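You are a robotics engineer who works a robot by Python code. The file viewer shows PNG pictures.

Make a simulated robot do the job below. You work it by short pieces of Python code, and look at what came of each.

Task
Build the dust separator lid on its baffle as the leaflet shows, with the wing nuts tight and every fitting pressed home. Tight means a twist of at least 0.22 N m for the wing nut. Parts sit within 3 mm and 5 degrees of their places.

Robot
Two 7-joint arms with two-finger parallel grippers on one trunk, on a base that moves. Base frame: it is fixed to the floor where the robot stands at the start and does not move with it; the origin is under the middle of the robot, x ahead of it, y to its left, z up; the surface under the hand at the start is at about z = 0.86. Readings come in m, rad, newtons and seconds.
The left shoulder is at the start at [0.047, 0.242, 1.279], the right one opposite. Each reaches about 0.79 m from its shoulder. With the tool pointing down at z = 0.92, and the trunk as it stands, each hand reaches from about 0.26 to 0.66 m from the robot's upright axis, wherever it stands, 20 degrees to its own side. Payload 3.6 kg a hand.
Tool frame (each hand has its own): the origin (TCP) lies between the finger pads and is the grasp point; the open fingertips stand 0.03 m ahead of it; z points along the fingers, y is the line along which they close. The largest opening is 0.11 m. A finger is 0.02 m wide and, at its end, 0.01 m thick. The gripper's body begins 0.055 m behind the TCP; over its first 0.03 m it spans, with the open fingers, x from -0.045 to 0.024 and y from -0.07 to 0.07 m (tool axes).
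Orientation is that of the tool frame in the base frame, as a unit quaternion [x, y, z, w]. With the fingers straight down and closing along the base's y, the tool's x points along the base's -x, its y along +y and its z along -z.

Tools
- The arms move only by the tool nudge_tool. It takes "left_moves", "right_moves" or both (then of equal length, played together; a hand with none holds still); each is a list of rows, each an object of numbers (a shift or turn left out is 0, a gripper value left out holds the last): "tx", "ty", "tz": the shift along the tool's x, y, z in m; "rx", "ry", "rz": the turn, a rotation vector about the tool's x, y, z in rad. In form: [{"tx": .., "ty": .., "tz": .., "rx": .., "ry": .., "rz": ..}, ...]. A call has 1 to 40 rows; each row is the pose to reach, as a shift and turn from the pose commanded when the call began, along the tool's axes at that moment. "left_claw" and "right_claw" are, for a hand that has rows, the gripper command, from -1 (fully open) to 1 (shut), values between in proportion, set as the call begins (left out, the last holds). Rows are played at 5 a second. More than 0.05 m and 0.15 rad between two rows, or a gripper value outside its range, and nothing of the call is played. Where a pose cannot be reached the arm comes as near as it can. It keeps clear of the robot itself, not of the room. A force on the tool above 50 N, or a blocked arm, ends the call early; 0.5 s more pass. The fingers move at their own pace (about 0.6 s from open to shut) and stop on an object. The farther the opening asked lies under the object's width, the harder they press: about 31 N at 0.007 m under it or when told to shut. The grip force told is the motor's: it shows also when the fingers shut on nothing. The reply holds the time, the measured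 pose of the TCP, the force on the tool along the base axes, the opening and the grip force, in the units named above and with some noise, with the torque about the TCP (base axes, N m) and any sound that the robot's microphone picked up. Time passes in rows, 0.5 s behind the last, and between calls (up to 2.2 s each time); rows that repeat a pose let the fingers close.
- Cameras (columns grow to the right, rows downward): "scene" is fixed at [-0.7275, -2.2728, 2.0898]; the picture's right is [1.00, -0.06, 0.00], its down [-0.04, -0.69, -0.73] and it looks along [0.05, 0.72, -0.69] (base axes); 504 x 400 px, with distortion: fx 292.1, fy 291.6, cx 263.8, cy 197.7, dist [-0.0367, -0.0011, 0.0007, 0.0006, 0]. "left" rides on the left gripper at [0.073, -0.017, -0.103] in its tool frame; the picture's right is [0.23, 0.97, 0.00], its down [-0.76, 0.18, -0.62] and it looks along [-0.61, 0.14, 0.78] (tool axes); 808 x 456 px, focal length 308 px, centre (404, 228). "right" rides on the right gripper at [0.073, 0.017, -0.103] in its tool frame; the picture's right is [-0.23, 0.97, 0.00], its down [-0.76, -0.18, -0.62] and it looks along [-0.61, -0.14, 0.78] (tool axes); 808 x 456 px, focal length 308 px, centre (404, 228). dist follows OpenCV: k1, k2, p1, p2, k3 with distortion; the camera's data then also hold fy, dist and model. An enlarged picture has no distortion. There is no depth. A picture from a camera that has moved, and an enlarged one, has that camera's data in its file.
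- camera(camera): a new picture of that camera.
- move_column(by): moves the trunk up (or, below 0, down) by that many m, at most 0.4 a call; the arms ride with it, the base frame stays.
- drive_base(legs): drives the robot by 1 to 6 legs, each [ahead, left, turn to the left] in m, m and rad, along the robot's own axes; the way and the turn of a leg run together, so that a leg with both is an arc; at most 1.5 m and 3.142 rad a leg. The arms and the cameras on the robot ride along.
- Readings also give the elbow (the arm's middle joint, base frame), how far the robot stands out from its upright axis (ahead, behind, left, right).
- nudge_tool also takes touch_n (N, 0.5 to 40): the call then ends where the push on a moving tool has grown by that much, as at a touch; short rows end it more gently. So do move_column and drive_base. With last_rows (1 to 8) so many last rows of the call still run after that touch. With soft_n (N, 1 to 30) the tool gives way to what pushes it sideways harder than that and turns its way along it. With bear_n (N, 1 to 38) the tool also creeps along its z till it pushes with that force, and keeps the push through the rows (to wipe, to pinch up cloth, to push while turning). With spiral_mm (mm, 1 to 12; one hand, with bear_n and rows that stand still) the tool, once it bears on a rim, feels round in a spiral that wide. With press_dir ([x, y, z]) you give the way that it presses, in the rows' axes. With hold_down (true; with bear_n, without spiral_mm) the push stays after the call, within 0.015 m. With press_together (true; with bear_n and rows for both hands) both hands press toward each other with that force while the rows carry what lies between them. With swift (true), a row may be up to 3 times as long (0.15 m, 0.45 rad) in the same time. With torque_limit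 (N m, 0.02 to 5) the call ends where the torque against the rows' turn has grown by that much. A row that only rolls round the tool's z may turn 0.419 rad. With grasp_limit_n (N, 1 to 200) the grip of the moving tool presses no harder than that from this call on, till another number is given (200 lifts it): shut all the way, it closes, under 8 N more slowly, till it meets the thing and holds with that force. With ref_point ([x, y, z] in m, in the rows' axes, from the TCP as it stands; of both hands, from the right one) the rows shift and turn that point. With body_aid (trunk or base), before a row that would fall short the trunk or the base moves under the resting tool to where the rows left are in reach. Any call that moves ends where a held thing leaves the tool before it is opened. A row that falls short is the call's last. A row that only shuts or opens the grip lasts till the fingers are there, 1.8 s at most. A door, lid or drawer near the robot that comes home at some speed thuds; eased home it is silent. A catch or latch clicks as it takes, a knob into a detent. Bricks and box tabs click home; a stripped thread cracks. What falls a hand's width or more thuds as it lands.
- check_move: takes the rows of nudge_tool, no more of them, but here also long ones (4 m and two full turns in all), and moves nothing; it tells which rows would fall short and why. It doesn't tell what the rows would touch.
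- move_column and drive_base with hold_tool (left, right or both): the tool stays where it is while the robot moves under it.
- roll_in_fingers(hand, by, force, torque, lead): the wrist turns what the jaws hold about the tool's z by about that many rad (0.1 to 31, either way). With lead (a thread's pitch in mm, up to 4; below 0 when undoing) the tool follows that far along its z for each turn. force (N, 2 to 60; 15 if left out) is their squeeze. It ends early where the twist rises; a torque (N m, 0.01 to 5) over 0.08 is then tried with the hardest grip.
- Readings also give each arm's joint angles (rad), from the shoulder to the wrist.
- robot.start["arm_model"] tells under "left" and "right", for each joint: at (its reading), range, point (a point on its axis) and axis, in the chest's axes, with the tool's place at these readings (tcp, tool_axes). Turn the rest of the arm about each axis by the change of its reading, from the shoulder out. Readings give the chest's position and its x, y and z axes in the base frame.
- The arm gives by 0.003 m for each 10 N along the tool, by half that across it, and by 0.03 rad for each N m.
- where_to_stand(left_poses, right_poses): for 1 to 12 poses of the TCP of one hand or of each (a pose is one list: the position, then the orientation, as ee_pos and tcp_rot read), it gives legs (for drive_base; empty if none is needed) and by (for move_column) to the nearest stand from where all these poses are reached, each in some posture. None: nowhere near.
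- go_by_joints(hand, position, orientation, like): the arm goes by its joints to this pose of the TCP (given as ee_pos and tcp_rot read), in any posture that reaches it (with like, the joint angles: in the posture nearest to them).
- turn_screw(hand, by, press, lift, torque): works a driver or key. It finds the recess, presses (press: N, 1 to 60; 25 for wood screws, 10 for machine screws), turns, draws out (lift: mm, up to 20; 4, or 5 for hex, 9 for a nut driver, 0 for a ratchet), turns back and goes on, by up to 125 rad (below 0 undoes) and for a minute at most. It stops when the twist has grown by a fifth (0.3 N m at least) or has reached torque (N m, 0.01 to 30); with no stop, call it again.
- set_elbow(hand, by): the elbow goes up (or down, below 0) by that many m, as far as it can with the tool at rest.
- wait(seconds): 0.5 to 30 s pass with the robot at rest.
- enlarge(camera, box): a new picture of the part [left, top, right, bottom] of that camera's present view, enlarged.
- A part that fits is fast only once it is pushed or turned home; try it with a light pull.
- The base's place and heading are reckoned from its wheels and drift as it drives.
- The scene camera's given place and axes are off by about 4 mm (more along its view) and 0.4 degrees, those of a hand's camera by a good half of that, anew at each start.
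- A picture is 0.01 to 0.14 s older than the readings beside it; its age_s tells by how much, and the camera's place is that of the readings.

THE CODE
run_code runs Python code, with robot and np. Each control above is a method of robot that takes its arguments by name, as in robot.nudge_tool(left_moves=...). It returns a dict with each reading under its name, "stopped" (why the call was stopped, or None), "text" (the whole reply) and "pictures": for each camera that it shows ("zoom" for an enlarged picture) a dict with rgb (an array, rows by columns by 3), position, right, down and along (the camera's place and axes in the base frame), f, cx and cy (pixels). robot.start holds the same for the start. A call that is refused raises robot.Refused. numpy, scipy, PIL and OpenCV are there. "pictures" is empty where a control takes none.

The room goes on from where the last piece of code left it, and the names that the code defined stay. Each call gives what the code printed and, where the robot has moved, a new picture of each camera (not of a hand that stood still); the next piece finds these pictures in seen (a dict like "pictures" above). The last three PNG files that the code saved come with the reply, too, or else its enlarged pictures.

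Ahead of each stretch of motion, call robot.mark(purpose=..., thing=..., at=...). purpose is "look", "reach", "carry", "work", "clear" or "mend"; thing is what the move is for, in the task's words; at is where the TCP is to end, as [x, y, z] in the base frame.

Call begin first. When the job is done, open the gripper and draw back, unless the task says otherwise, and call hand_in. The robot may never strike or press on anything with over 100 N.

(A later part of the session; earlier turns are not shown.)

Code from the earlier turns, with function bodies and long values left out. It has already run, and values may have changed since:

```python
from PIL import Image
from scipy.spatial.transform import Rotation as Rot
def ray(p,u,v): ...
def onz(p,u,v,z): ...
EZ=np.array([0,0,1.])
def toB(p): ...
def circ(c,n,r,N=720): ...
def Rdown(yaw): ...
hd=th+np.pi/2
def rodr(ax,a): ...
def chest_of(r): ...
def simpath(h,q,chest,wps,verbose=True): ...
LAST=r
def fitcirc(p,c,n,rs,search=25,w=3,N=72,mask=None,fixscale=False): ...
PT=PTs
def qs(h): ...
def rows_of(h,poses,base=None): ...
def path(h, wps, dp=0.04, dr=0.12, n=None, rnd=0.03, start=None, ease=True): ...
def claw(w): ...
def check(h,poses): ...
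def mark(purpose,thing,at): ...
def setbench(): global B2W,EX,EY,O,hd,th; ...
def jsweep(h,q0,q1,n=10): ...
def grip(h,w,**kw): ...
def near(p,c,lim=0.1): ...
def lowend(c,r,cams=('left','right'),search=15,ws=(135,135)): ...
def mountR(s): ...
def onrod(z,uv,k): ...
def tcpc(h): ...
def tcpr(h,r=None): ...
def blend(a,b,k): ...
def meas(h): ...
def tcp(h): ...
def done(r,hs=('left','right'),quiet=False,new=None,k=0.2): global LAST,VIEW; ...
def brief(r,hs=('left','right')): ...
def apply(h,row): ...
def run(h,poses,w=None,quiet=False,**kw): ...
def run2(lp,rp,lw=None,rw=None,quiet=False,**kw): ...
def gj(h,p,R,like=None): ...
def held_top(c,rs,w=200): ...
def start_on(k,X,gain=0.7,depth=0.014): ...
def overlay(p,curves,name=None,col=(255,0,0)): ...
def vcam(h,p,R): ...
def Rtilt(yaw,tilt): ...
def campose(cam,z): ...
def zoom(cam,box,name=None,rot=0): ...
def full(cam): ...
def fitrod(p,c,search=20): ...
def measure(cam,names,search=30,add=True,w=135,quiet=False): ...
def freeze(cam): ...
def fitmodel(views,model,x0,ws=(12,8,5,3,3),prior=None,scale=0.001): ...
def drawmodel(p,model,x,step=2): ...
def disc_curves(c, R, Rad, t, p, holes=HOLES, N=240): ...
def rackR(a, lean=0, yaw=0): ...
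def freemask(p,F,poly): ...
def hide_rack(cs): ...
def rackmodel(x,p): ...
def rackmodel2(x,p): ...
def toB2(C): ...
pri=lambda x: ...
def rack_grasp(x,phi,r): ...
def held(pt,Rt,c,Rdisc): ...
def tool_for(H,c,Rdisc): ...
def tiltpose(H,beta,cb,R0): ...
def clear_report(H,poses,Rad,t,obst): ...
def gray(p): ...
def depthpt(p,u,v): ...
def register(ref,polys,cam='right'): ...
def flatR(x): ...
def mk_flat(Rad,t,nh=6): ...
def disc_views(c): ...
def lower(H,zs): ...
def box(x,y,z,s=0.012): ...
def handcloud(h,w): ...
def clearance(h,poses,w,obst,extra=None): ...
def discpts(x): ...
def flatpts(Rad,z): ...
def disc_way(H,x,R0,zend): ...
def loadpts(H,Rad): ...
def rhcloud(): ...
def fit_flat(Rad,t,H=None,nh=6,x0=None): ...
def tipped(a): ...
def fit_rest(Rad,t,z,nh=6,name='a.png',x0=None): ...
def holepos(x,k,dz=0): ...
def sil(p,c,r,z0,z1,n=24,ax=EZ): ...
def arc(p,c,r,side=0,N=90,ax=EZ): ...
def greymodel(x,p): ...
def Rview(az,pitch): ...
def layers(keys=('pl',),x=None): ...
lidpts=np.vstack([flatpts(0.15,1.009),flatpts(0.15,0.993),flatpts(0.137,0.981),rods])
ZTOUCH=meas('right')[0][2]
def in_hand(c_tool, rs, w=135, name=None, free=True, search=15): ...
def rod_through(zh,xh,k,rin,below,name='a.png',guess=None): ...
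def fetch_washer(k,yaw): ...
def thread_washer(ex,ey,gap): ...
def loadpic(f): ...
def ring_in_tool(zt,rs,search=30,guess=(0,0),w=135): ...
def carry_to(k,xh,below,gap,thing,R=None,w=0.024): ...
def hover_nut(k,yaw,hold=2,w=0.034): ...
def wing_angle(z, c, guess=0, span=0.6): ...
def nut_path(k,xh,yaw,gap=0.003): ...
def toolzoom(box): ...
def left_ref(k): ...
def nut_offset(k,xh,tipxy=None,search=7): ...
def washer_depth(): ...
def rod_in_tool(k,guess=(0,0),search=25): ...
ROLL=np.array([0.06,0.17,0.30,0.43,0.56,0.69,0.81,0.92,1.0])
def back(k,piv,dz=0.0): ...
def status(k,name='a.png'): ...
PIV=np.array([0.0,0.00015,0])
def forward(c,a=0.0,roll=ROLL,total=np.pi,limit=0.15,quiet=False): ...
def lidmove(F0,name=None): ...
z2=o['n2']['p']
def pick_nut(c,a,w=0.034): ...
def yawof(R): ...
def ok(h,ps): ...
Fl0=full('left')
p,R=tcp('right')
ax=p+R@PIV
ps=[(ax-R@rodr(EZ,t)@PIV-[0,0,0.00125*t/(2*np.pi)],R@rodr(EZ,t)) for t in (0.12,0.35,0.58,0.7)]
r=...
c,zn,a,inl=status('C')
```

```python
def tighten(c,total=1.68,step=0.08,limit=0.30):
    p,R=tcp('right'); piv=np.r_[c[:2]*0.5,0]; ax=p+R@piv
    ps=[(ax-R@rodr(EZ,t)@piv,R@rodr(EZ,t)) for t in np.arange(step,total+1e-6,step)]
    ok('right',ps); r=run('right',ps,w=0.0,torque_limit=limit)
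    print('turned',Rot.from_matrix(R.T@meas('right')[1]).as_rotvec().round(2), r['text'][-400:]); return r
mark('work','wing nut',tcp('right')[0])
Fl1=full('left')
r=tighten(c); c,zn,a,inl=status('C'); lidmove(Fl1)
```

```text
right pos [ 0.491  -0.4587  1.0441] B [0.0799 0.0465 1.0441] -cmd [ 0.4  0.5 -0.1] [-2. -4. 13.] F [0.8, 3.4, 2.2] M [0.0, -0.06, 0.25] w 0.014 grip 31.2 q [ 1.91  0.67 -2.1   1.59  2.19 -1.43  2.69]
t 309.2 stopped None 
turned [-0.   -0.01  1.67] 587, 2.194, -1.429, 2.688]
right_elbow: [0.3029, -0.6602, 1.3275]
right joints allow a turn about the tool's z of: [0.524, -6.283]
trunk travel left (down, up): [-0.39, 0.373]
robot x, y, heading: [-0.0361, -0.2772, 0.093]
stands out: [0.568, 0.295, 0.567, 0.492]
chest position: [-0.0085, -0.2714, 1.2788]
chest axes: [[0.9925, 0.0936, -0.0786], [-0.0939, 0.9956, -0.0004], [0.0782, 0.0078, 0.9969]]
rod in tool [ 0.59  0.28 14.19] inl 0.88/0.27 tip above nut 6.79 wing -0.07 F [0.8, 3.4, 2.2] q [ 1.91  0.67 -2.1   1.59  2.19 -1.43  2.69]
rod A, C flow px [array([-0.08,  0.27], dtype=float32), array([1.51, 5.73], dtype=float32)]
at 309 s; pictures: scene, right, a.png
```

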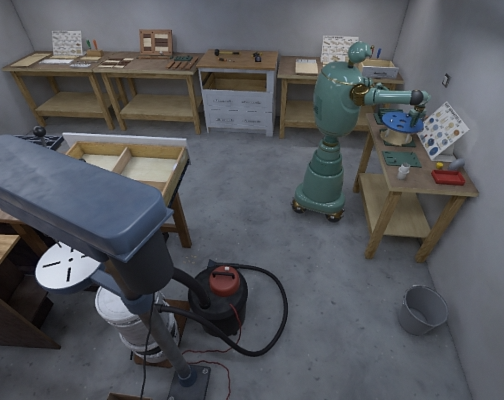

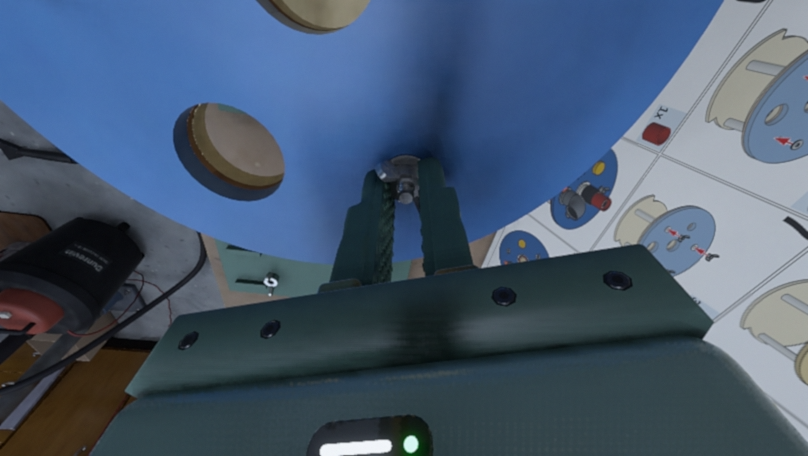

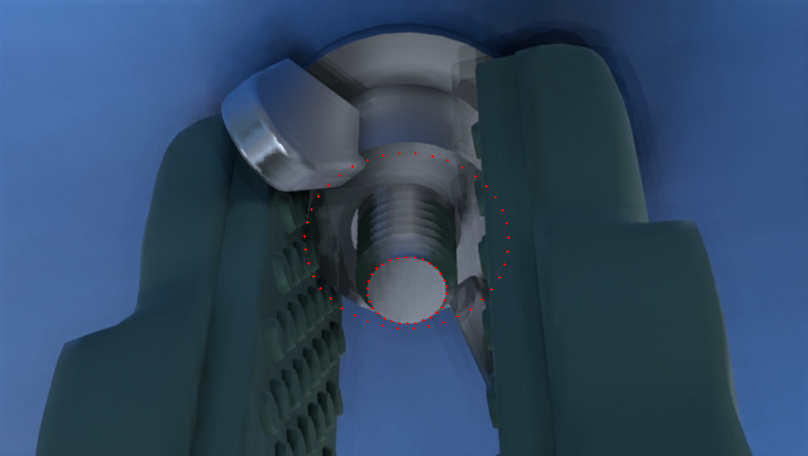

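```python
r=tighten(c,total=0.24,step=0.03,limit=0.08); c,zn,a,inl=status('C'); lidmove(Fl1); print(r.get('sound'), [k for k in r if 'sound' in k or 'hear' in k])
```

```text
right pos [ 0.4904 -0.459   1.0441] B [0.0804 0.046  1.0441] -cmd [-0.2  0.1 -0.2] [ 0. -3. 10.] F [2.3, 1.8, -0.7] M [0.03, -0.04, 0.28] w 0.014 grip 31.3 q [ 1.94  0.66 -2.14  1.59  2.21 -1.4   2.91]
t 311.9 stopped None 
turned [-0.    0.    0.23] 588, 2.208, -1.396, 2.913]
right_elbow: [0.3026, -0.6604, 1.3371]
right joints allow a turn about the tool's z of: [0.349, -6.283]
trunk travel left (down, up): [-0.39, 0.373]
robot x, y, heading: [-0.0361, -0.2772, 0.093]
stands out: [0.568, 0.295, 0.567, 0.491]
chest position: [-0.0082, -0.2715, 1.2788]
chest axes: [[0.9925, 0.0936, -0.0788], [-0.0939, 0.9956, -0.0003], [0.0785, 0.0077, 0.9969]]
rod in tool [ 0.66  0.24 14.15] inl 0.92/0.17 tip above nut 6.84 wing -0.06 F [2.3, 1.8, -0.7] q [ 1.94  0.66 -2.14  1.59  2.21 -1.4   2.91]
rod A, C flow px [array([-0.2 ,  0.54], dtype=float32), array([  5.68, -35.7 ], dtype=float32)]
None []
at 312 s; pictures: scene, right, a.png
```

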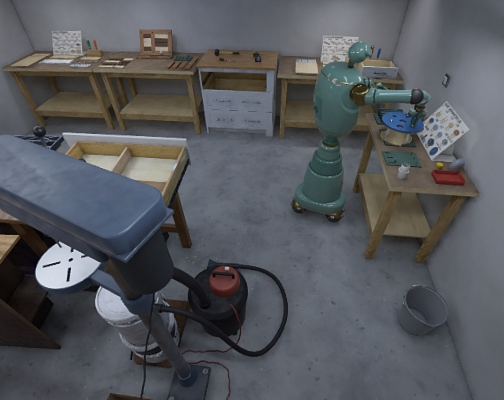

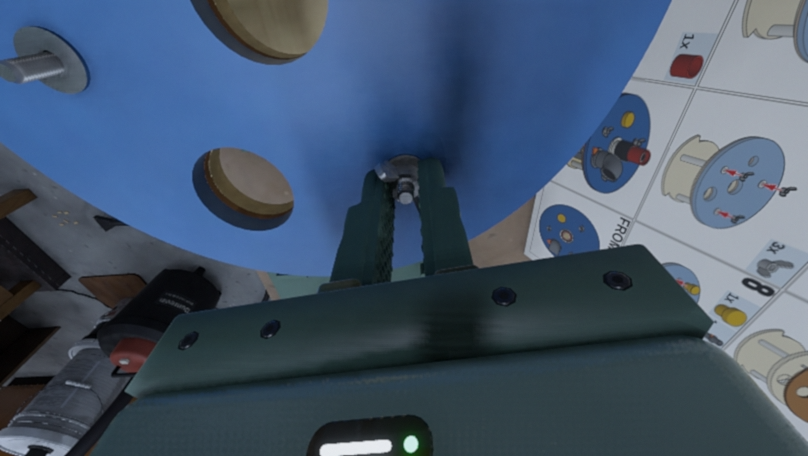

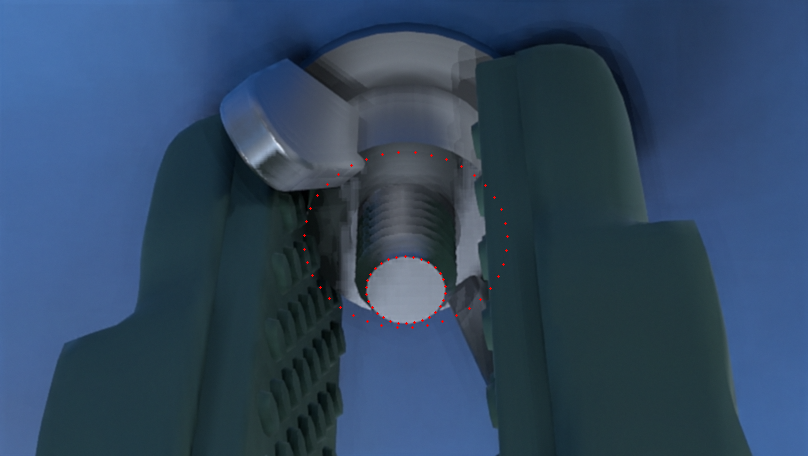

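```python
rr=robot.camera(camera='left'); print([k for k in rr]); 
r=robot.wait(seconds=1.0); print(r['text'][:900])
```

```text
['stopped', 'text', 'taken', 'pictures']
time_s: 312.9
left_ee_pos: [0.372, -0.153, 1.1085]
left_tcp_rot: [0.754, 0.21, 0.164, 0.6]
left_wrist_force: [-0.8, -1.1, -1.1]
left_mean force: [0.03, 0.28, 0.13]
left_moment: [-0.03, -0.02, -0.03]
left_width: 0.0899
left_finger_force: 0.2
left_joint angles: [1.047, 1.061, -1.34, 2.232, 1.082, -0.19, -1.389]
left_elbow: [0.1127, 0.2417, 1.1841]
right_ee_pos: [0.4906, -0.4586, 1.0437]
right_tcp_rot: [0.721, 0.693, 0.004, -0.002]
right_wrist_force: [2.1, 2.7, 1.2]
right_mean force: [2.04, 3.06, -0.24]
right_moment: [0.12, -0.03, 0.09]
right_width: 0.014
right_finger_force: 31.3
right_joint angles: [1.937, 0.656, -2.138, 1.59, 2.208, -1.395, 2.92]
right_elbow: [0.3026, -0.6604, 1.3371]
trunk travel left (down, up): [-0.39, 0.373]
robot x, y, heading: [-0.0361, -0.2772, 0.093]
stands out: [0.568, 0.295, 0.567, 0.491]
chest position: [-0.0083, -0.2715, 1.2788]
chest axes: [[0.9925, 0.0936, -
at 313 s; pictures: scene
```

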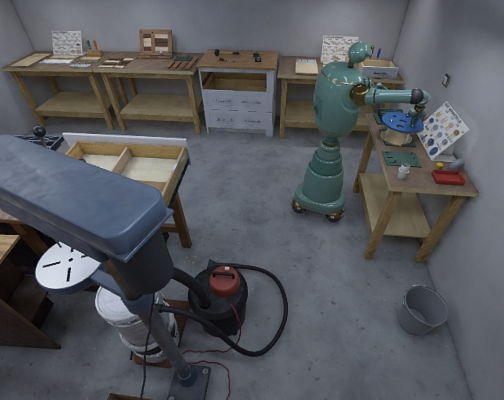

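```python
r=tighten(c,total=0.28,step=0.04,limit=0.26); c,zn,a,inl=status('C'); lidmove(Fl1)
```

```text
right pos [ 0.4907 -0.4591  1.0439] B [0.0804 0.0463 1.0439] -cmd [0. 0. 0.] [0. 0. 0.] F [1.0, 0.2, 0.4] M [0.02, -0.01, 0.04] w 0.0141 grip 31.3 q [ 1.94  0.65 -2.15  1.59  2.21 -1.39  2.97]
t 313.9 stopped stopped in row 3 (right hand): the torque grew by the amount asked; the commanded pose is now the measured one ['stopped in row 3 (right hand): the torque grew by the amount asked; the commanded pose is now the measured one']
turned [-0.    0.    0.05] of: [0.175, -6.283]
trunk travel left (down, up): [-0.392, 0.372]
robot x, y, heading: [-0.0361, -0.2772, 0.093]
stands out: [0.569, 0.295, 0.566, 0.49]
chest position: [-0.0083, -0.2718, 1.2788]
chest axes: [[0.9925, 0.0934, -0.0788], [-0.0937, 0.9956, -0.0001], [0.0784, 0.0075, 0.9969]]
stopped in row 3 (right hand): the torque grew by the amount asked; the commanded pose is now the measured one
rod in tool [ 1.04  0.27 13.88] inl 0.92/0.16 tip above nut 6.98 wing -0.05 F [1.0, 0.2, 0.4] q [ 1.94  0.65 -2.15  1.59  2.21 -1.39  2.97]
rod A, C flow px [array([-0.33,  0.4 ], dtype=float32), array([  6.8 , -35.94], dtype=float32)]
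at 314 s; pictures: scene, right, a.png
```

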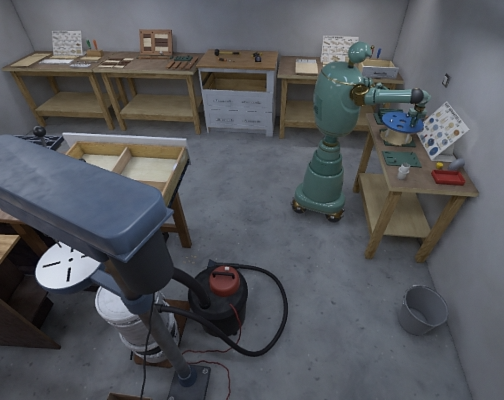

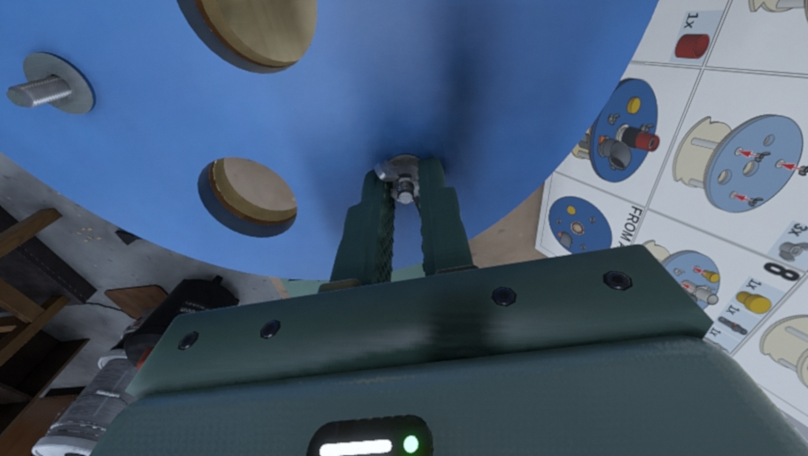

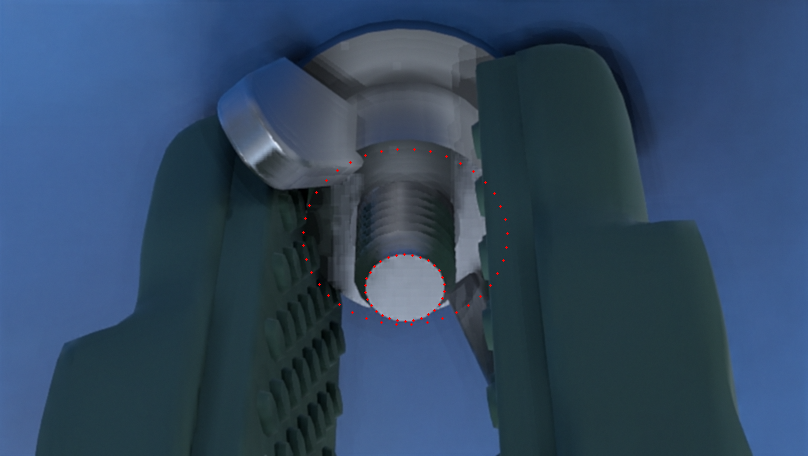

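```python
for uv in [(178,118),(280,110),(165,5),(275,5)]: print(toB(onz(z2,*uv,0.876)).round(4))
print('n2',toB(PT['n2']).round(4)); p,R=tcp('right'); y0=yawof(R); print(y0)
def hover_nut2(k,yaw,off=(0,0,0),hold=2,w=0.052):
    p,R=tcp('right'); y0=yawof(R); Rk=Rdown(hd+np.radians(yaw)); g=np.r_[PT[k][:2],ZTOUCH+0.035]+Rk@np.array(off); d=(g-p)*[1,1,0]; d/=np.linalg.norm(d)
    Ry=lambda s:Rdown(hd+np.radians(y0+s*(yaw-y0)))
    ps=path('right',[(np.r_[p[:2],1.092],R),(np.r_[((p+g)/2)[:2],1.095],Ry(0.45)),(np.r_[(g-0.01*d)[:2],1.085],Ry(0.85)),(g+[0,0,0.06],Rk),(g,Rk)],dp=0.038,dr=0.145,rnd=0.022)
    clearance('right',ps[2:],w,dict(lid=lidpts)); return [(p,R)]*hold+ps,Rk
ps,Rk=hover_nut2('n2',91.5,off=(-0.0015,0,0)); print(len(ps)); check('right',ps)
q=simpath('right',qs('right'),chest_of(LAST),[('%d'%i,)+ps[i] for i in range(4,len(ps),4)]+[('end',)+ps[-1]])
q=simpath('right',q,chest_of(LAST),[('up',ps[-1][0]+[0,0,0.16],Rk),('A',PT['A']+[0,0,0.036],Rdown(hd+np.radians(187))),('A2',PT['A']+[0,0,0.02],Rdown(hd+np.radians(100))),('A3',PT['A']+[0,0,0.02],Rdown(hd+np.radians(7))),('A4',PT['A']+[0,0,0.015],Rdown(hd+np.radians(-100)))])
```

```text
[ 0.348  -0.0992  0.876 ]
[ 0.3403 -0.0993  0.876 ]
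[ 0.3481 -0.1063  0.876 ]
[ 0.34   -0.1059  0.876 ]
n2 [ 0.3301 -0.0905  0.8778]
-85.21515568283098
lid: fingers 0.035@1 body 0.118@0
28
check: every row is in reach
4        err 0.000 marg 0.19 q [ 2.12  0.7  -2.24  1.68  2.32 -1.42  2.75] elbow [ 0.32 -0.12  1.38] wrist [0.1  0.04 1.28]
8        err 0.000 marg 0.32 q [ 2.03  0.94 -2.05  1.85  2.22 -1.61  2.31] elbow [ 0.39 -0.14  1.34] wrist [0.15 0.01 1.28]
12       err 0.000 marg 0.52 q [ 2.02  1.15 -2.    1.99  2.2  -1.72  1.77] elbow [ 0.44 -0.18  1.32] wrist [ 0.2  -0.02  1.28]
16       err 0.000 marg 0.41 q [ 2.    1.36 -1.95  2.1   2.19 -1.82  1.17] elbow [ 0.48 -0.23  1.3 ] wrist [ 0.25 -0.05  1.28]
20       err 0.000 marg 0.34 q [ 2.    1.57 -1.92  2.17  2.18 -1.91  0.53] elbow [ 0.5  -0.28  1.28] wrist [ 0.3  -0.08  1.28]
24       err 0.000 marg 0.34 q [ 1.88  1.64 -2.07  2.16  1.89 -1.62 -0.22] elbow [ 0.51 -0.3   1.27] wrist [ 0.33 -0.09  1.2 ]
end      err 0.000 marg 0.40 q [ 1.63  1.54 -2.09  2.05  1.66 -1.29 -0.38] elbow [ 0.5  -0.28  1.26] wrist [ 0.33 -0.09  1.12]
up       err 0.000 marg 0.32 q [ 1.87  1.67 -1.76  2.19  2.22 -1.97 -0.16] elbow [ 0.51 -0.31  1.27] wrist [ 0.33 -0.09  1.28]
A        err 0.000 marg 0.23 q [ 1.68  0.66 -1.68  2.05  2.11 -1.79 -1.05] elbow [ 0.3  -0.1   1.28] wrist [ 0.02 -0.09  1.26]
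A2       err 0.000 marg 0.46 q [ 1.83  0.63 -1.91  2.05  2.05 -1.55  0.37] elbow [ 0.29 -0.1   1.32] wrist [ 0.02 -0.09  1.24]
A3       err 0.000 marg 0.47 q [ 1.97  0.57 -2.08  2.05  2.06 -1.37  1.92] elbow [ 0.28 -0.1   1.35] wrist [ 0.02 -0.09  1.24]
A4       err 0.120 marg 0.00 q [ 2.46  0.05 -2.57  2.06  2.58 -0.56  3.  ] elbow [ 0.15 -0.17  1.49] wrist [-0.02 -0.12  1.26]
at 314 s; pictures: scene
```

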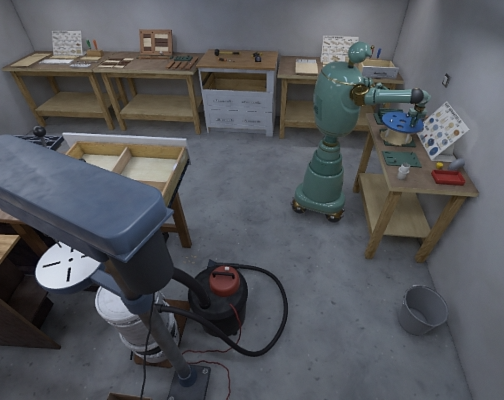

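```python
ps,Rk=hover_nut2('n2',91.5,off=(-0.0022,0,0)); ok('right',ps)
mark('reach','wing nut',ps[-1][0])
r=run('right',ps,w=0.052)
c,f=ring_in_tool(meas('right')[0][2]-0.878,[0.008,0.0043]); a=wing_angle(f['p'],c); print(a)
Image.fromarray(overlay(f['p'],[circ(c,EZ,0.008,40),np.array([c+t*np.array([np.cos(a),np.sin(a),0]) for t in np.linspace(-0.02,0.02,20)])])).save('a.png')
```

```text
lid: fingers 0.035@1 body 0.118@0
right pos [ 0.3125 -0.6796  0.9331] B [ 0.3285 -0.0908  0.9331] -cmd [-0.3 -0.5 -0.3] [-2.  4.  3.] F [-0.3, 0.7, -0.7] M [0.05, -0.01, -0.01] w 0.0523 grip 0.0 q [ 1.61  1.53 -2.07  2.05  1.66 -1.3  -0.38]
t 320.1 stopped None 
ring in tool [ 2.84 -1.28 55.13] [8.11 4.37] 0.93
-0.019999999999999463
at 320 s; pictures: scene, right, a.png
```

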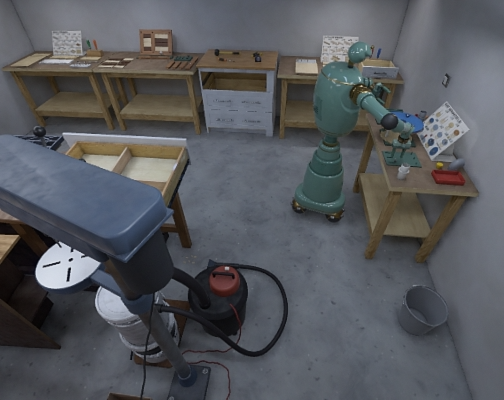

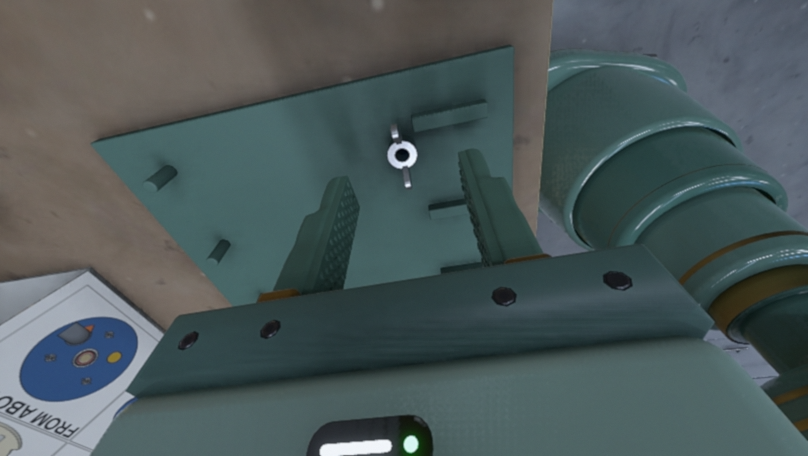

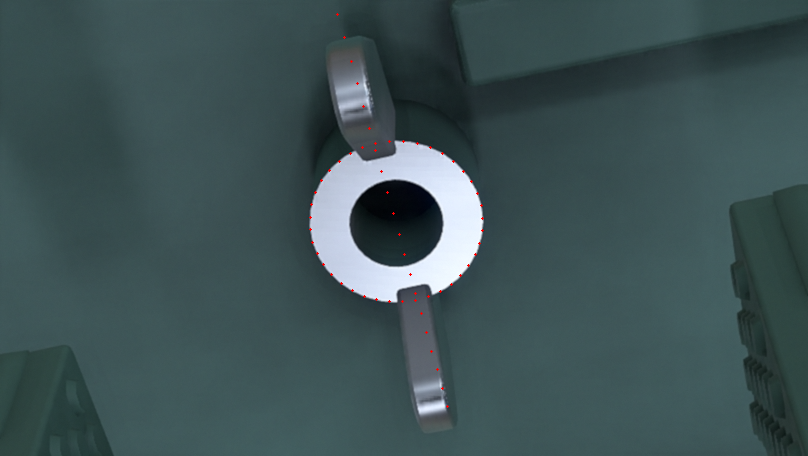

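```python
z=f['p']; print('rib near edge in tool',[(onz(z,*uv,c[2]+0.002)*1000).round(1) for uv in [(468,84),(800,28)]])
off=np.array([0.0022,0,0]); c0=c-off; a=0.0
dz=meas('right')[0][2]-(ZTOUCH+0.002); mark('reach','wing nut',tcp('right')[0]-[0,0,dz])
r=run('right',[dict(tx=float(c0[0]*min(1,1.6*s)),ty=float(c0[1]*min(1,1.6*s)),tz=float(dz*s)) for s in(0.25,0.6,0.88,1.0)],w=0.034)
assert np.linalg.norm(r['right_wrist_force'])<2.5
c,f=ring_in_tool(meas('right')[0][2]-0.878,[0.008,0.0043],guess=(0.002,0)); assert f['inl']>0.6 and np.abs((c-off)[:2]).max()<0.003
r=run('right',[dict(tx=float(min(0,c[0]-0.0015)),ty=float(c[1]*0.8))]*2,w=0.0,grasp_limit_n=200); assert 0.012<r['right_width']<0.018
xh=in_hand(np.array([0.002,0,0.022]),[0.008,0.0043],name='a.png')[0]; print(meas('right')[0][2]-0.878)
```

```text
rib near edge in tool [array([13.5,  7.8, 57.1]), array([11.9, 37.1, 57.1])]
right pos [ 0.3129 -0.6801  0.901 ] B [ 0.3289 -0.0903  0.901 ] -cmd [-0.8 -0.1  0.2] [-2. -3.  4.] F [0.1, -0.2, -0.3] M [0.0, -0.04, 0.0] w 0.0342 grip 0.1 q [ 1.53  1.47 -2.1   1.99  1.57 -1.17 -0.39]
t 321.2 stopped None 
ring in tool [ 2.79 -0.11 22.97] [8.02 4.36] 0.85
right pos [ 0.3133 -0.6799  0.9013] B [ 0.3287 -0.0899  0.9013] -cmd [-0.4  0.1  0.4] [ 6. -4.  1.] F [-0.3, 0.0, 0.8] M [0.04, 0.0, 0.02] w 0.0148 grip 31.1 q [ 1.53  1.47 -2.1   1.99  1.58 -1.16 -0.41]
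t 322.0 stopped None 
in hand mm [ 3.35  0.34 22.21] tilt deg [1.  0.5] {0: (60, 0.67), 1: (90, 1.0)}
0.023289600165002367
at 322 s; pictures: scene, right, a.png
```

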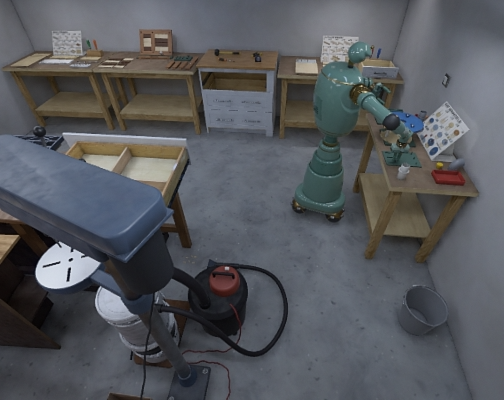

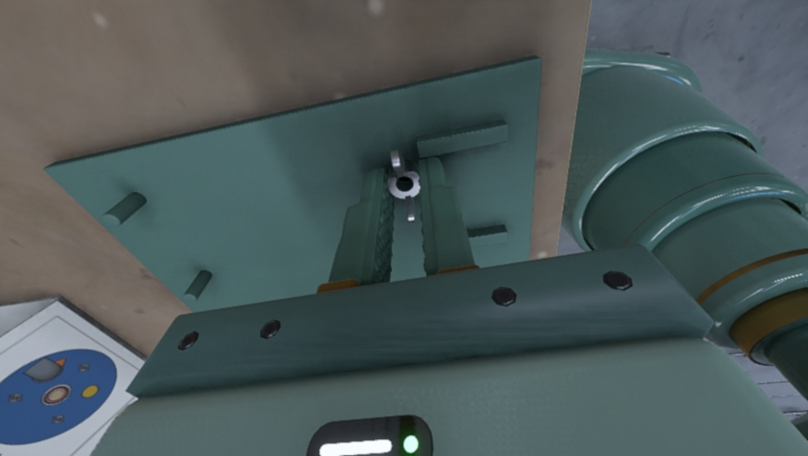

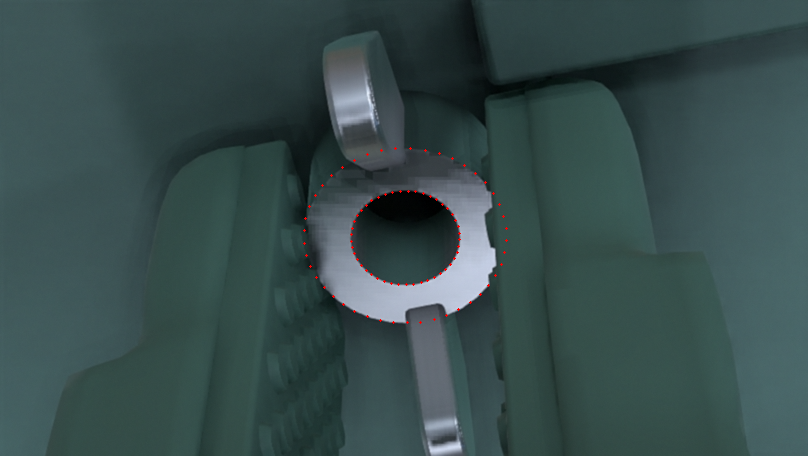

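```python
xh=np.array([0.00275,0.0002,0.0233,0,0])
ps=nut_path('A',xh,247); print(len(ps)); ok('right',ps)
mark('carry','wing nut',ps[-1][0])
r=run('right',ps,w=0.0); assert 0.012<r['right_width']<0.018
cn,er,el=nut_offset('A',xh)
```

```text
lid: fingers 0.041@23 body 0.118@23
left: fingers 0.199@23 body 0.144@23
28
right pos [ 0.3647 -0.3738  1.0667] B [ 0.0183 -0.0926  1.0667] -cmd [-0.2 -0.3  0.2] [ 3.  2. -3.] F [1.1, 0.0, -0.1] M [0.0, 0.01, 0.0] w 0.0148 grip 30.8 q [ 1.61  0.67 -1.58  2.05  2.12 -1.88 -2.06]
t 327.8 stopped None 
nut [ 2.7   0.19 23.3 ] [7.98 4.32] washer [ 3.13  1.2  55.04] [12.15] 0.83 => rod - nut (tool xy) [0.43 1.  ]
left: rod tip - nut base (tool) [0.09 1.   3.12] inl 0.99 1.0
at 328 s; pictures: scene, right, a.png
```

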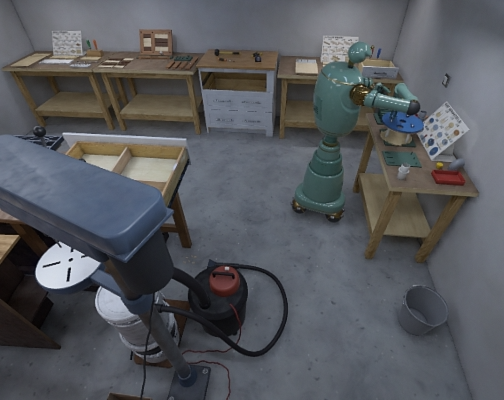

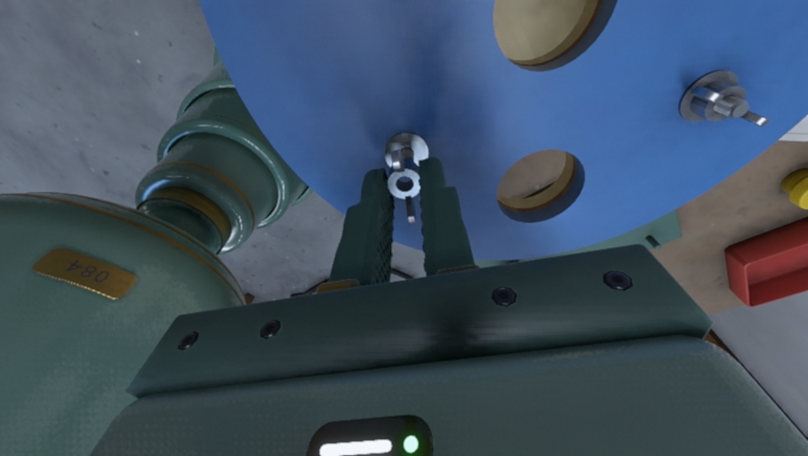

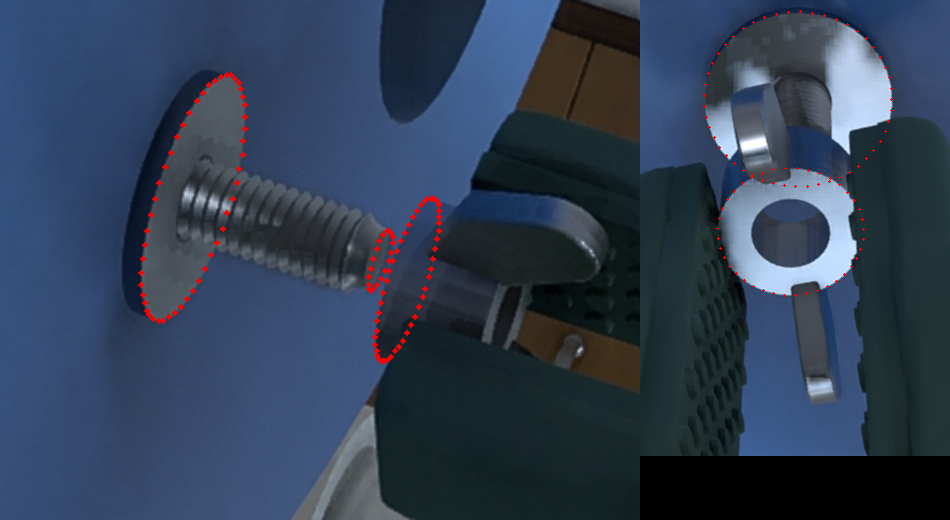

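```python
e=np.array([0.0002,0.0008])
mark('carry','wing nut',tcp('right')[0]-[0,0,0.016])
rows=[dict(tx=float(e[0]),ty=float(e[1]),tz=t) for t in (0.0005,0.002,0.004,0.007,0.011,0.014,0.0165,0.018)]
r=run('right',rows,w=0.0,touch_n=3)
def status(k,name='a.png',guess=(0,0)):
    c,f=rod_in_tool(k,guess); fn=fitcirc(f['p'],np.r_[c[:2],c[2]+0.004],EZ,[0.008],20,N=120)
    o,d=ray(f['p'],*fn['uv']); s=((c[:2]-o[:2])@d[:2])/(d[:2]@d[:2]); zn=(o+s*d)[2]
    print('rod in tool',(c*1000).round(2),'inl %.2f/%.2f'%(f['inl'],fn['inl']),'tip above nut %.2f'%((zn-c[2])*1000),'F',LAST['right_wrist_force'],'q',np.round(qs('right'),2))
    Image.fromarray(overlay(f['p'],[circ(c,EZ,0.003,30),circ(np.r_[c[:2],zn],EZ,0.008,40)])).save(name); return c,zn,0,f['inl']
c,zn,a,inl=status('A',guess=(0.0027,0))
```

```text
right pos [ 0.3664 -0.374   1.0615] B [ 0.0182 -0.0909  1.0615] -cmd [0. 0. 0.] [0. 0. 0.] F [-1.1, -1.3, -1.0] M [-0.04, 0.03, -0.01] w 0.0148 grip 30.9 q [ 1.59  0.67 -1.59  2.05  2.11 -1.87 -2.06]
t 329.3 stopped stopped in row 5 (right hand): the force on the tool changed by as much as was asked; the commanded pose now lies on the row's line, as far along as the tool got ["stopped in row 5 (right hand): the force on the tool changed by as much as was asked; the commanded pose now lies on the row's line, as far along as the tool got"]
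rod in tool [ 5.27 -1.6  31.53] inl 0.14/0.16 tip above nut 2.49 F [-1.1, -1.3, -1.0] q [ 1.59  0.67 -1.59  2.05  2.11 -1.87 -2.06]
at 329 s; pictures: scene, right, a.png
```

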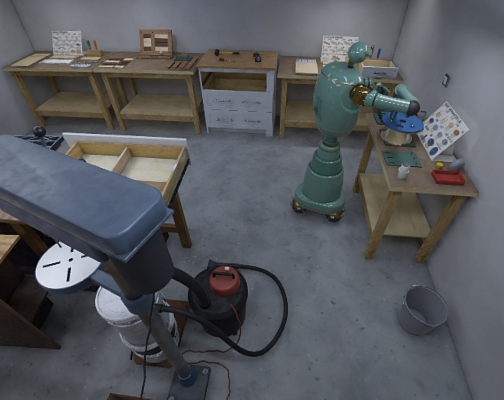

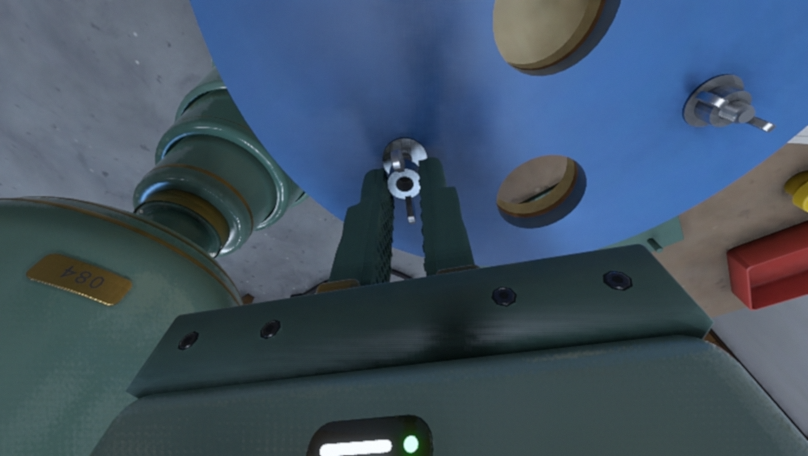

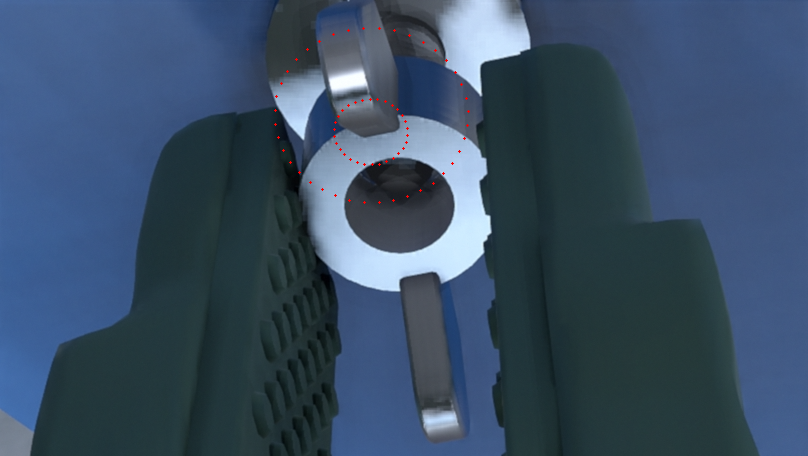

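```python
cn,er,el=nut_offset('A',xh); x_,_=in_hand(xh[:3],[0.008,0.0043])
```

```text
nut [ 2.69  0.19 23.3 ] [7.98 4.31] washer [ 2.41 -0.11 50.03] [12.1] 0.81 => rod - nut (tool xy) [-0.27 -0.31]
left: rod tip - nut base (tool) [-0.49 -0.31 -1.93] inl 1.0 0.89
in hand mm [ 2.99  0.27 22.77] tilt deg [0.6 0.3] {0: (62, 0.82), 1: (90, 1.0)}
at 329 s; pictures: a.png
```

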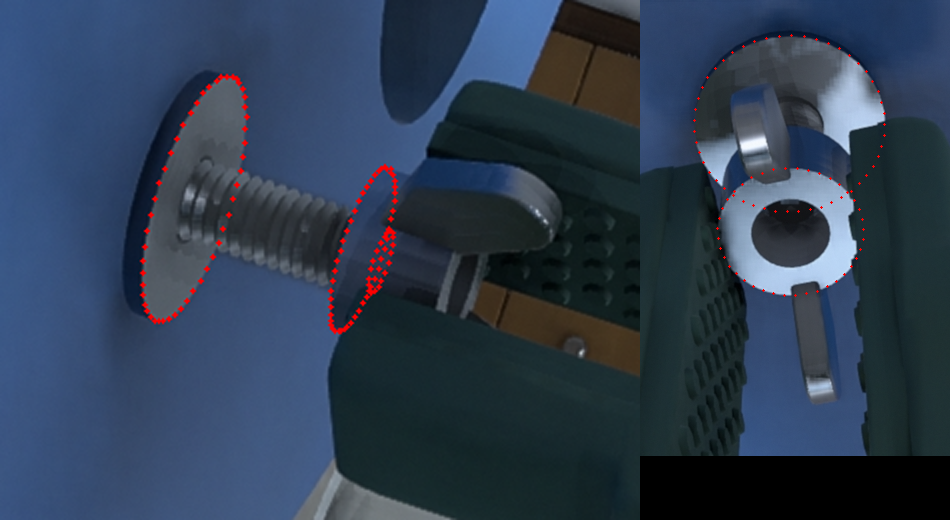

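```python
e=np.array([-0.00035,-0.00025])
rows=[dict(tx=float(e[0]),ty=float(e[1]),tz=t) for t in (0.0003,0.002,0.005,0.008,0.0105,0.012,0.013)]
r=run('right',rows,w=0.0,touch_n=4)
c,zn,a,inl=status('A',guess=(0.0027,0))
```

```text
right pos [ 0.3657 -0.3745  1.0488] B [ 0.0188 -0.0915  1.0488] -cmd [-0.3 -0.4  0.3] [ 0. -0.  0.] F [1.1, 0.2, 1.9] M [-0.05, 0.03, 0.03] w 0.0148 grip 31.3 q [ 1.56  0.67 -1.59  2.05  2.07 -1.86 -2.07]
t 330.9 stopped None 
rod in tool [ 3.27  0.31 18.67] inl 0.58/0.53 tip above nut 3.63 F [1.1, 0.2, 1.9] q [ 1.56  0.67 -1.59  2.05  2.07 -1.86 -2.07]
at 331 s; pictures: scene, right, a.png
```

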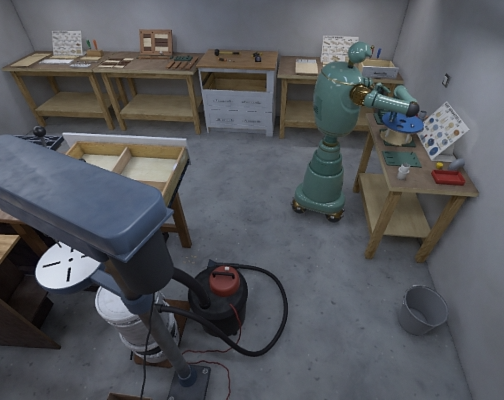

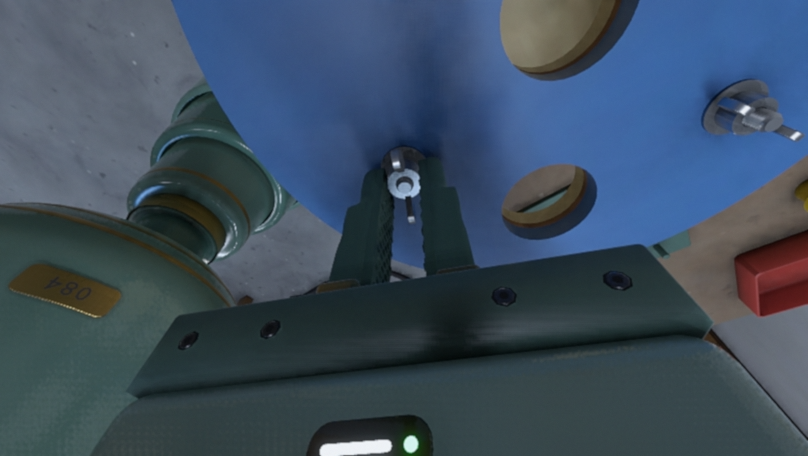

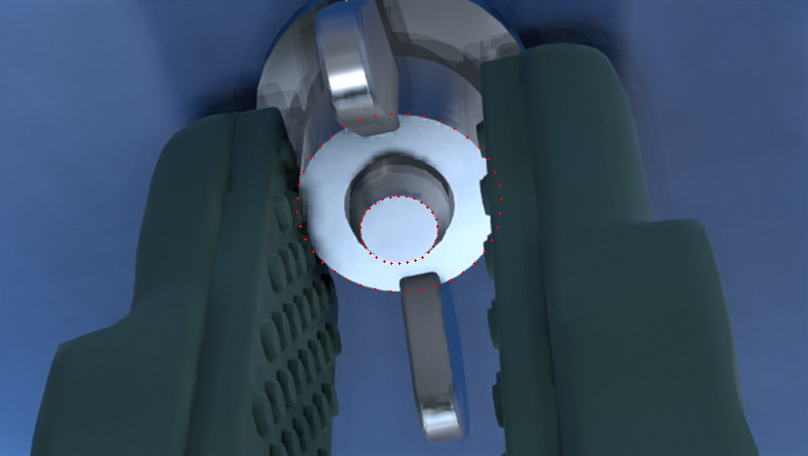

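```python
Fl0=full('left'); piv=np.array([0.0031,0.0002,0]); PT['A']=np.r_[(meas('right')[0]+meas('right')[1]@c)[:2],1.030]
mark('work','wing nut',tcp('right')[0]-[0,0,0.005])
p,R=tcp('right'); ax=p+R@piv
ps=[(ax-R@rodr(EZ,np.pi*s)@piv-[0,0,0.000625*s-0.0004*s],R@rodr(EZ,np.pi*s)) for s in ROLL]; ok('right',ps)
r=run('right',ps,w=0.0,torque_limit=0.15); assert not r['stopped']
p,R=tcp('right'); ax=p+R@piv
ps=[(p,R)]*2+[(ax-R@rodr(EZ,-np.pi*s)@(piv+(PIV-piv)*s),R@rodr(EZ,-np.pi*s)) for s in ROLL]
r=run('right',ps,w=0.052); assert not r['stopped']
c,zn,a,inl=status('A'); assert inl>0.35 and np.abs(c[:2]).max()<0.002
r=forward(c); assert not r['stopped'] and 0.012<r['right_width']<0.018
for i in range(2):
    r=back('A',PIV); assert not r['stopped'] and r['right_width']>0.045
    c,zn,a,inl=status('A'); assert inl>0.35 and np.abs(c[:2]).max()<0.002
    r=forward(c); assert not r['stopped'] and 0.012<r['right_width']<0.018
c,zn,a,inl=status('A')
```

```text
right pos [ 0.3686 -0.3688  1.0491] B [ 0.0128 -0.0896  1.0491] -cmd [-1.1  0.3  0.8] [-6. -0.  1.] F [-1.7, -2.2, -1.0] M [-0.08, 0.03, 0.03] w 0.0148 grip 30.8 q [ 1.93  0.58 -2.02  2.03  2.07 -1.43  0.89]
t 333.1 stopped None 
right pos [ 0.3681 -0.3712  1.0493] B [ 0.0152 -0.0897  1.0493] -cmd [0.3 0.2 0.8] [-2.  0.  8.] F [0.1, 0.6, 0.5] M [-0.04, -0.04, 0.01] w 0.0519 grip 0.0 q [ 1.55  0.66 -1.58  2.03  2.07 -1.88 -2.07]
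t 336.0 stopped None 
rod in tool [ 0.29  0.04 18.9 ] inl 0.60/0.75 tip above nut 4.26 F [0.1, 0.6, 0.5] q [ 1.55  0.66 -1.58  2.03  2.07 -1.88 -2.07]
right pos [ 0.3671 -0.3718  1.0485] B [ 0.0159 -0.0907  1.0485] -cmd [-1.  -0.4  0.6] [-1. -2. -3.] F [-3.3, -2.2, -0.3] M [-0.12, 0.05, 0.05] w 0.015 grip 30.9 q [ 1.91  0.59 -2.02  2.03  2.05 -1.43  0.89]
t 339.0 stopped None 
rod in tool [ 0.1   0.6  18.51] inl 0.64/0.75 tip above nut 4.90 F [0.0, 0.8, -0.3] q [ 1.53  0.66 -1.58  2.03  2.06 -1.88 -2.07]
right pos [ 0.3672 -0.3708  1.0484] B [ 0.0149 -0.0907  1.0484] -cmd [-1.1  0.7  1. ] [ 2.  1. -6.] F [-3.2, -0.3, 1.1] M [-0.02, 0.03, -0.03] w 0.015 grip 31.0 q [ 1.89  0.6  -2.    2.03  2.05 -1.44  0.9 ]
t 345.2 stopped None 
rod in tool [ 0.36 -0.03 17.59] inl 0.68/0.72 tip above nut 5.49 F [0.4, 0.3, -0.2] q [ 1.52  0.66 -1.56  2.03  2.05 -1.89 -2.07]
right pos [ 0.3669 -0.3717  1.0478] B [ 0.0159 -0.0909  1.0478] -cmd [-1.3 -0.8  0.9] [-3.  2. -3.] F [-3.6, -3.3, 0.9] M [-0.06, 0.06, 0.05] w 0.0152 grip 30.8 q [ 1.88  0.6  -1.99  2.03  2.05 -1.46  0.9 ]
t 351.8 stopped None 
rod in tool [-0.43  0.29 17.33] inl 0.51/0.55 tip above nut 6.03 F [-3.6, -3.3, 0.9] q [ 1.88  0.6  -1.99  2.03  2.05 -1.46  0.9 ]
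at 352 s; pictures: scene, right, a.png
```

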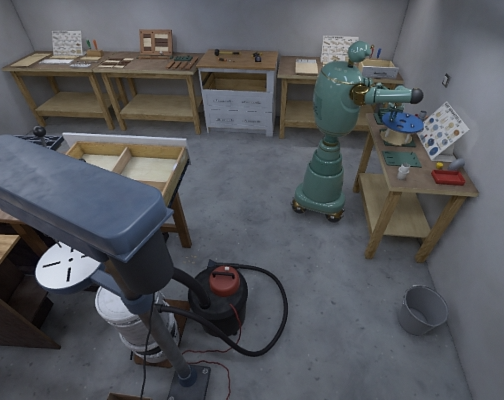

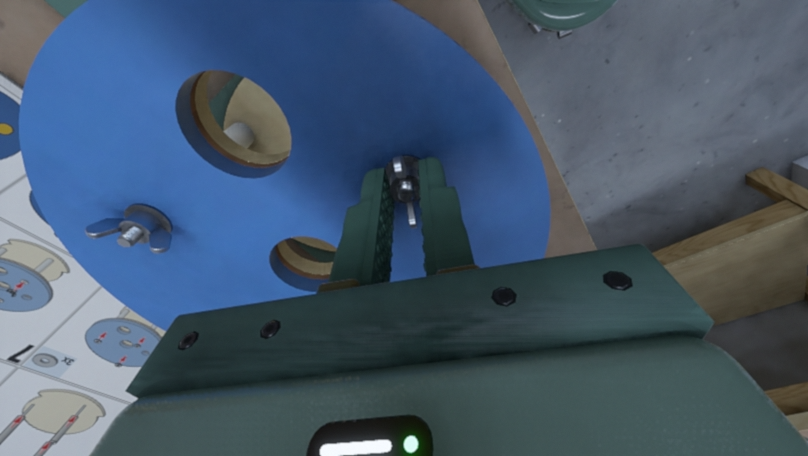

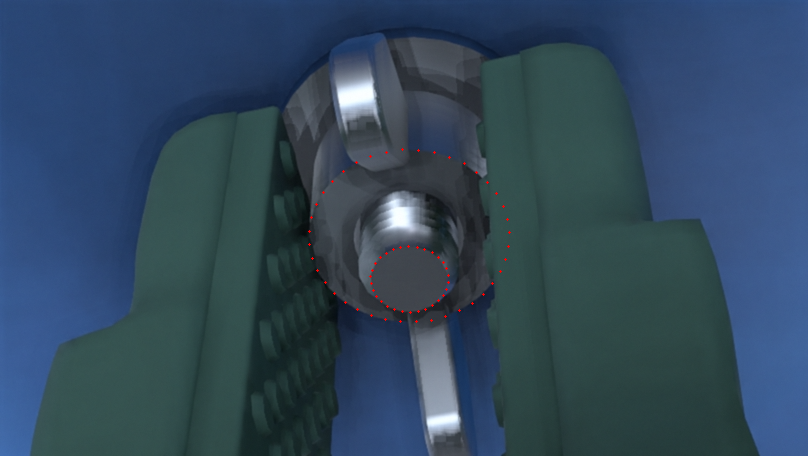

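```python
def forward2(c,bias,limit=0.15):
    p,R=tcp('right'); e=np.r_[(c-PIV)[:2]*0.8,0]; ax=p+R@(e+PIV); ps=[]
    for s in [0,0]+list(ROLL):
        Rn=R@rodr(EZ,np.pi*s); ps.append((ax-Rn@PIV-[0,0,0.000625*s]+s*np.array(bias),Rn))
    return run('right',ps,w=0.0,torque_limit=limit)
for i in range(4):
    r=back('A',PIV); assert not r['stopped'] and r['right_width']>0.045
    c,zn,a,inl=status('A'); assert inl>0.35 and np.abs(c[:2]).max()<0.0025
    r=forward2(c,[-0.0008,-0.0004,0]); assert 0.012<r['right_width']<0.02
    if r['stopped']: break
c,zn,a,inl=status('A')
```

```text
rod in tool [-0.43 -0.32 17.28] inl 0.76/0.72 tip above nut 6.05 F [0.0, -0.1, 0.3] q [ 1.5   0.66 -1.54  2.03  2.05 -1.9  -2.07]
right pos [ 0.3669 -0.372   1.0469] B [ 0.0162 -0.0908  1.0469] -cmd [ 0.1 -0.6  0.6] [-1. -2. -6.] F [-0.6, -2.5, 2.0] M [-0.11, -0.1, 0.04] w 0.0146 grip 30.6 q [ 1.87  0.61 -1.97  2.04  2.04 -1.48  0.92]
t 358.2 stopped None 
rod in tool [ 0.67  1.11 16.41] inl 0.81/0.69 tip above nut 6.74 F [0.2, -0.6, 0.2] q [ 1.49  0.66 -1.54  2.03  2.05 -1.91 -2.06]
right pos [ 0.3682 -0.3709  1.0459] B [ 0.0149 -0.0897  1.0459] -cmd [1.1 0.6 0.1] [-1. -1. -2.] F [-0.8, -0.4, 1.1] M [-0.02, -0.01, 0.05] w 0.0146 grip 31.1 q [ 1.88  0.6  -1.99  2.03  2.04 -1.47  0.91]
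t 364.5 stopped None 
rod in tool [ 1.03  0.13 16.03] inl 0.76/0.68 tip above nut 7.37 F [1.1, 0.1, 0.4] q [ 1.51  0.66 -1.55  2.03  2.06 -1.9  -2.06]
right pos [ 0.367  -0.3712  1.0452] B [ 0.0154 -0.0908  1.0452] -cmd [ 0.  -0.1 -0.1] [ 1. -4. -2.] F [-1.3, 0.3, 1.6] M [0.0, -0.03, 0.02] w 0.0149 grip 30.9 q [ 1.87  0.61 -1.98  2.04  2.04 -1.48  0.92]
t 370.4 stopped None 
rod in tool [ 0.34  0.75 15.38] inl 0.90/0.62 tip above nut 7.99 F [-0.1, -0.6, -0.2] q [ 1.5   0.66 -1.54  2.03  2.05 -1.91 -2.06]
right pos [ 0.3665 -0.3708  1.0454] B [ 0.0151 -0.0914  1.0454] -cmd [-0.2  0.8  0.7] [3. 1. 1.] F [-1.2, -0.1, 1.6] M [-0.04, 0.01, 0.13] w 0.014 grip 31.0 q [ 1.88  0.6  -1.99  2.03  2.05 -1.46  0.9 ]
t 377.4 stopped None 
rod in tool [ 0.57  0.31 15.02] inl 0.43/0.24 tip above nut 3.67 F [-1.2, -0.1, 1.6] q [ 1.88  0.6  -1.99  2.03  2.05 -1.46  0.9 ]
at 377 s; pictures: scene, a.png
```

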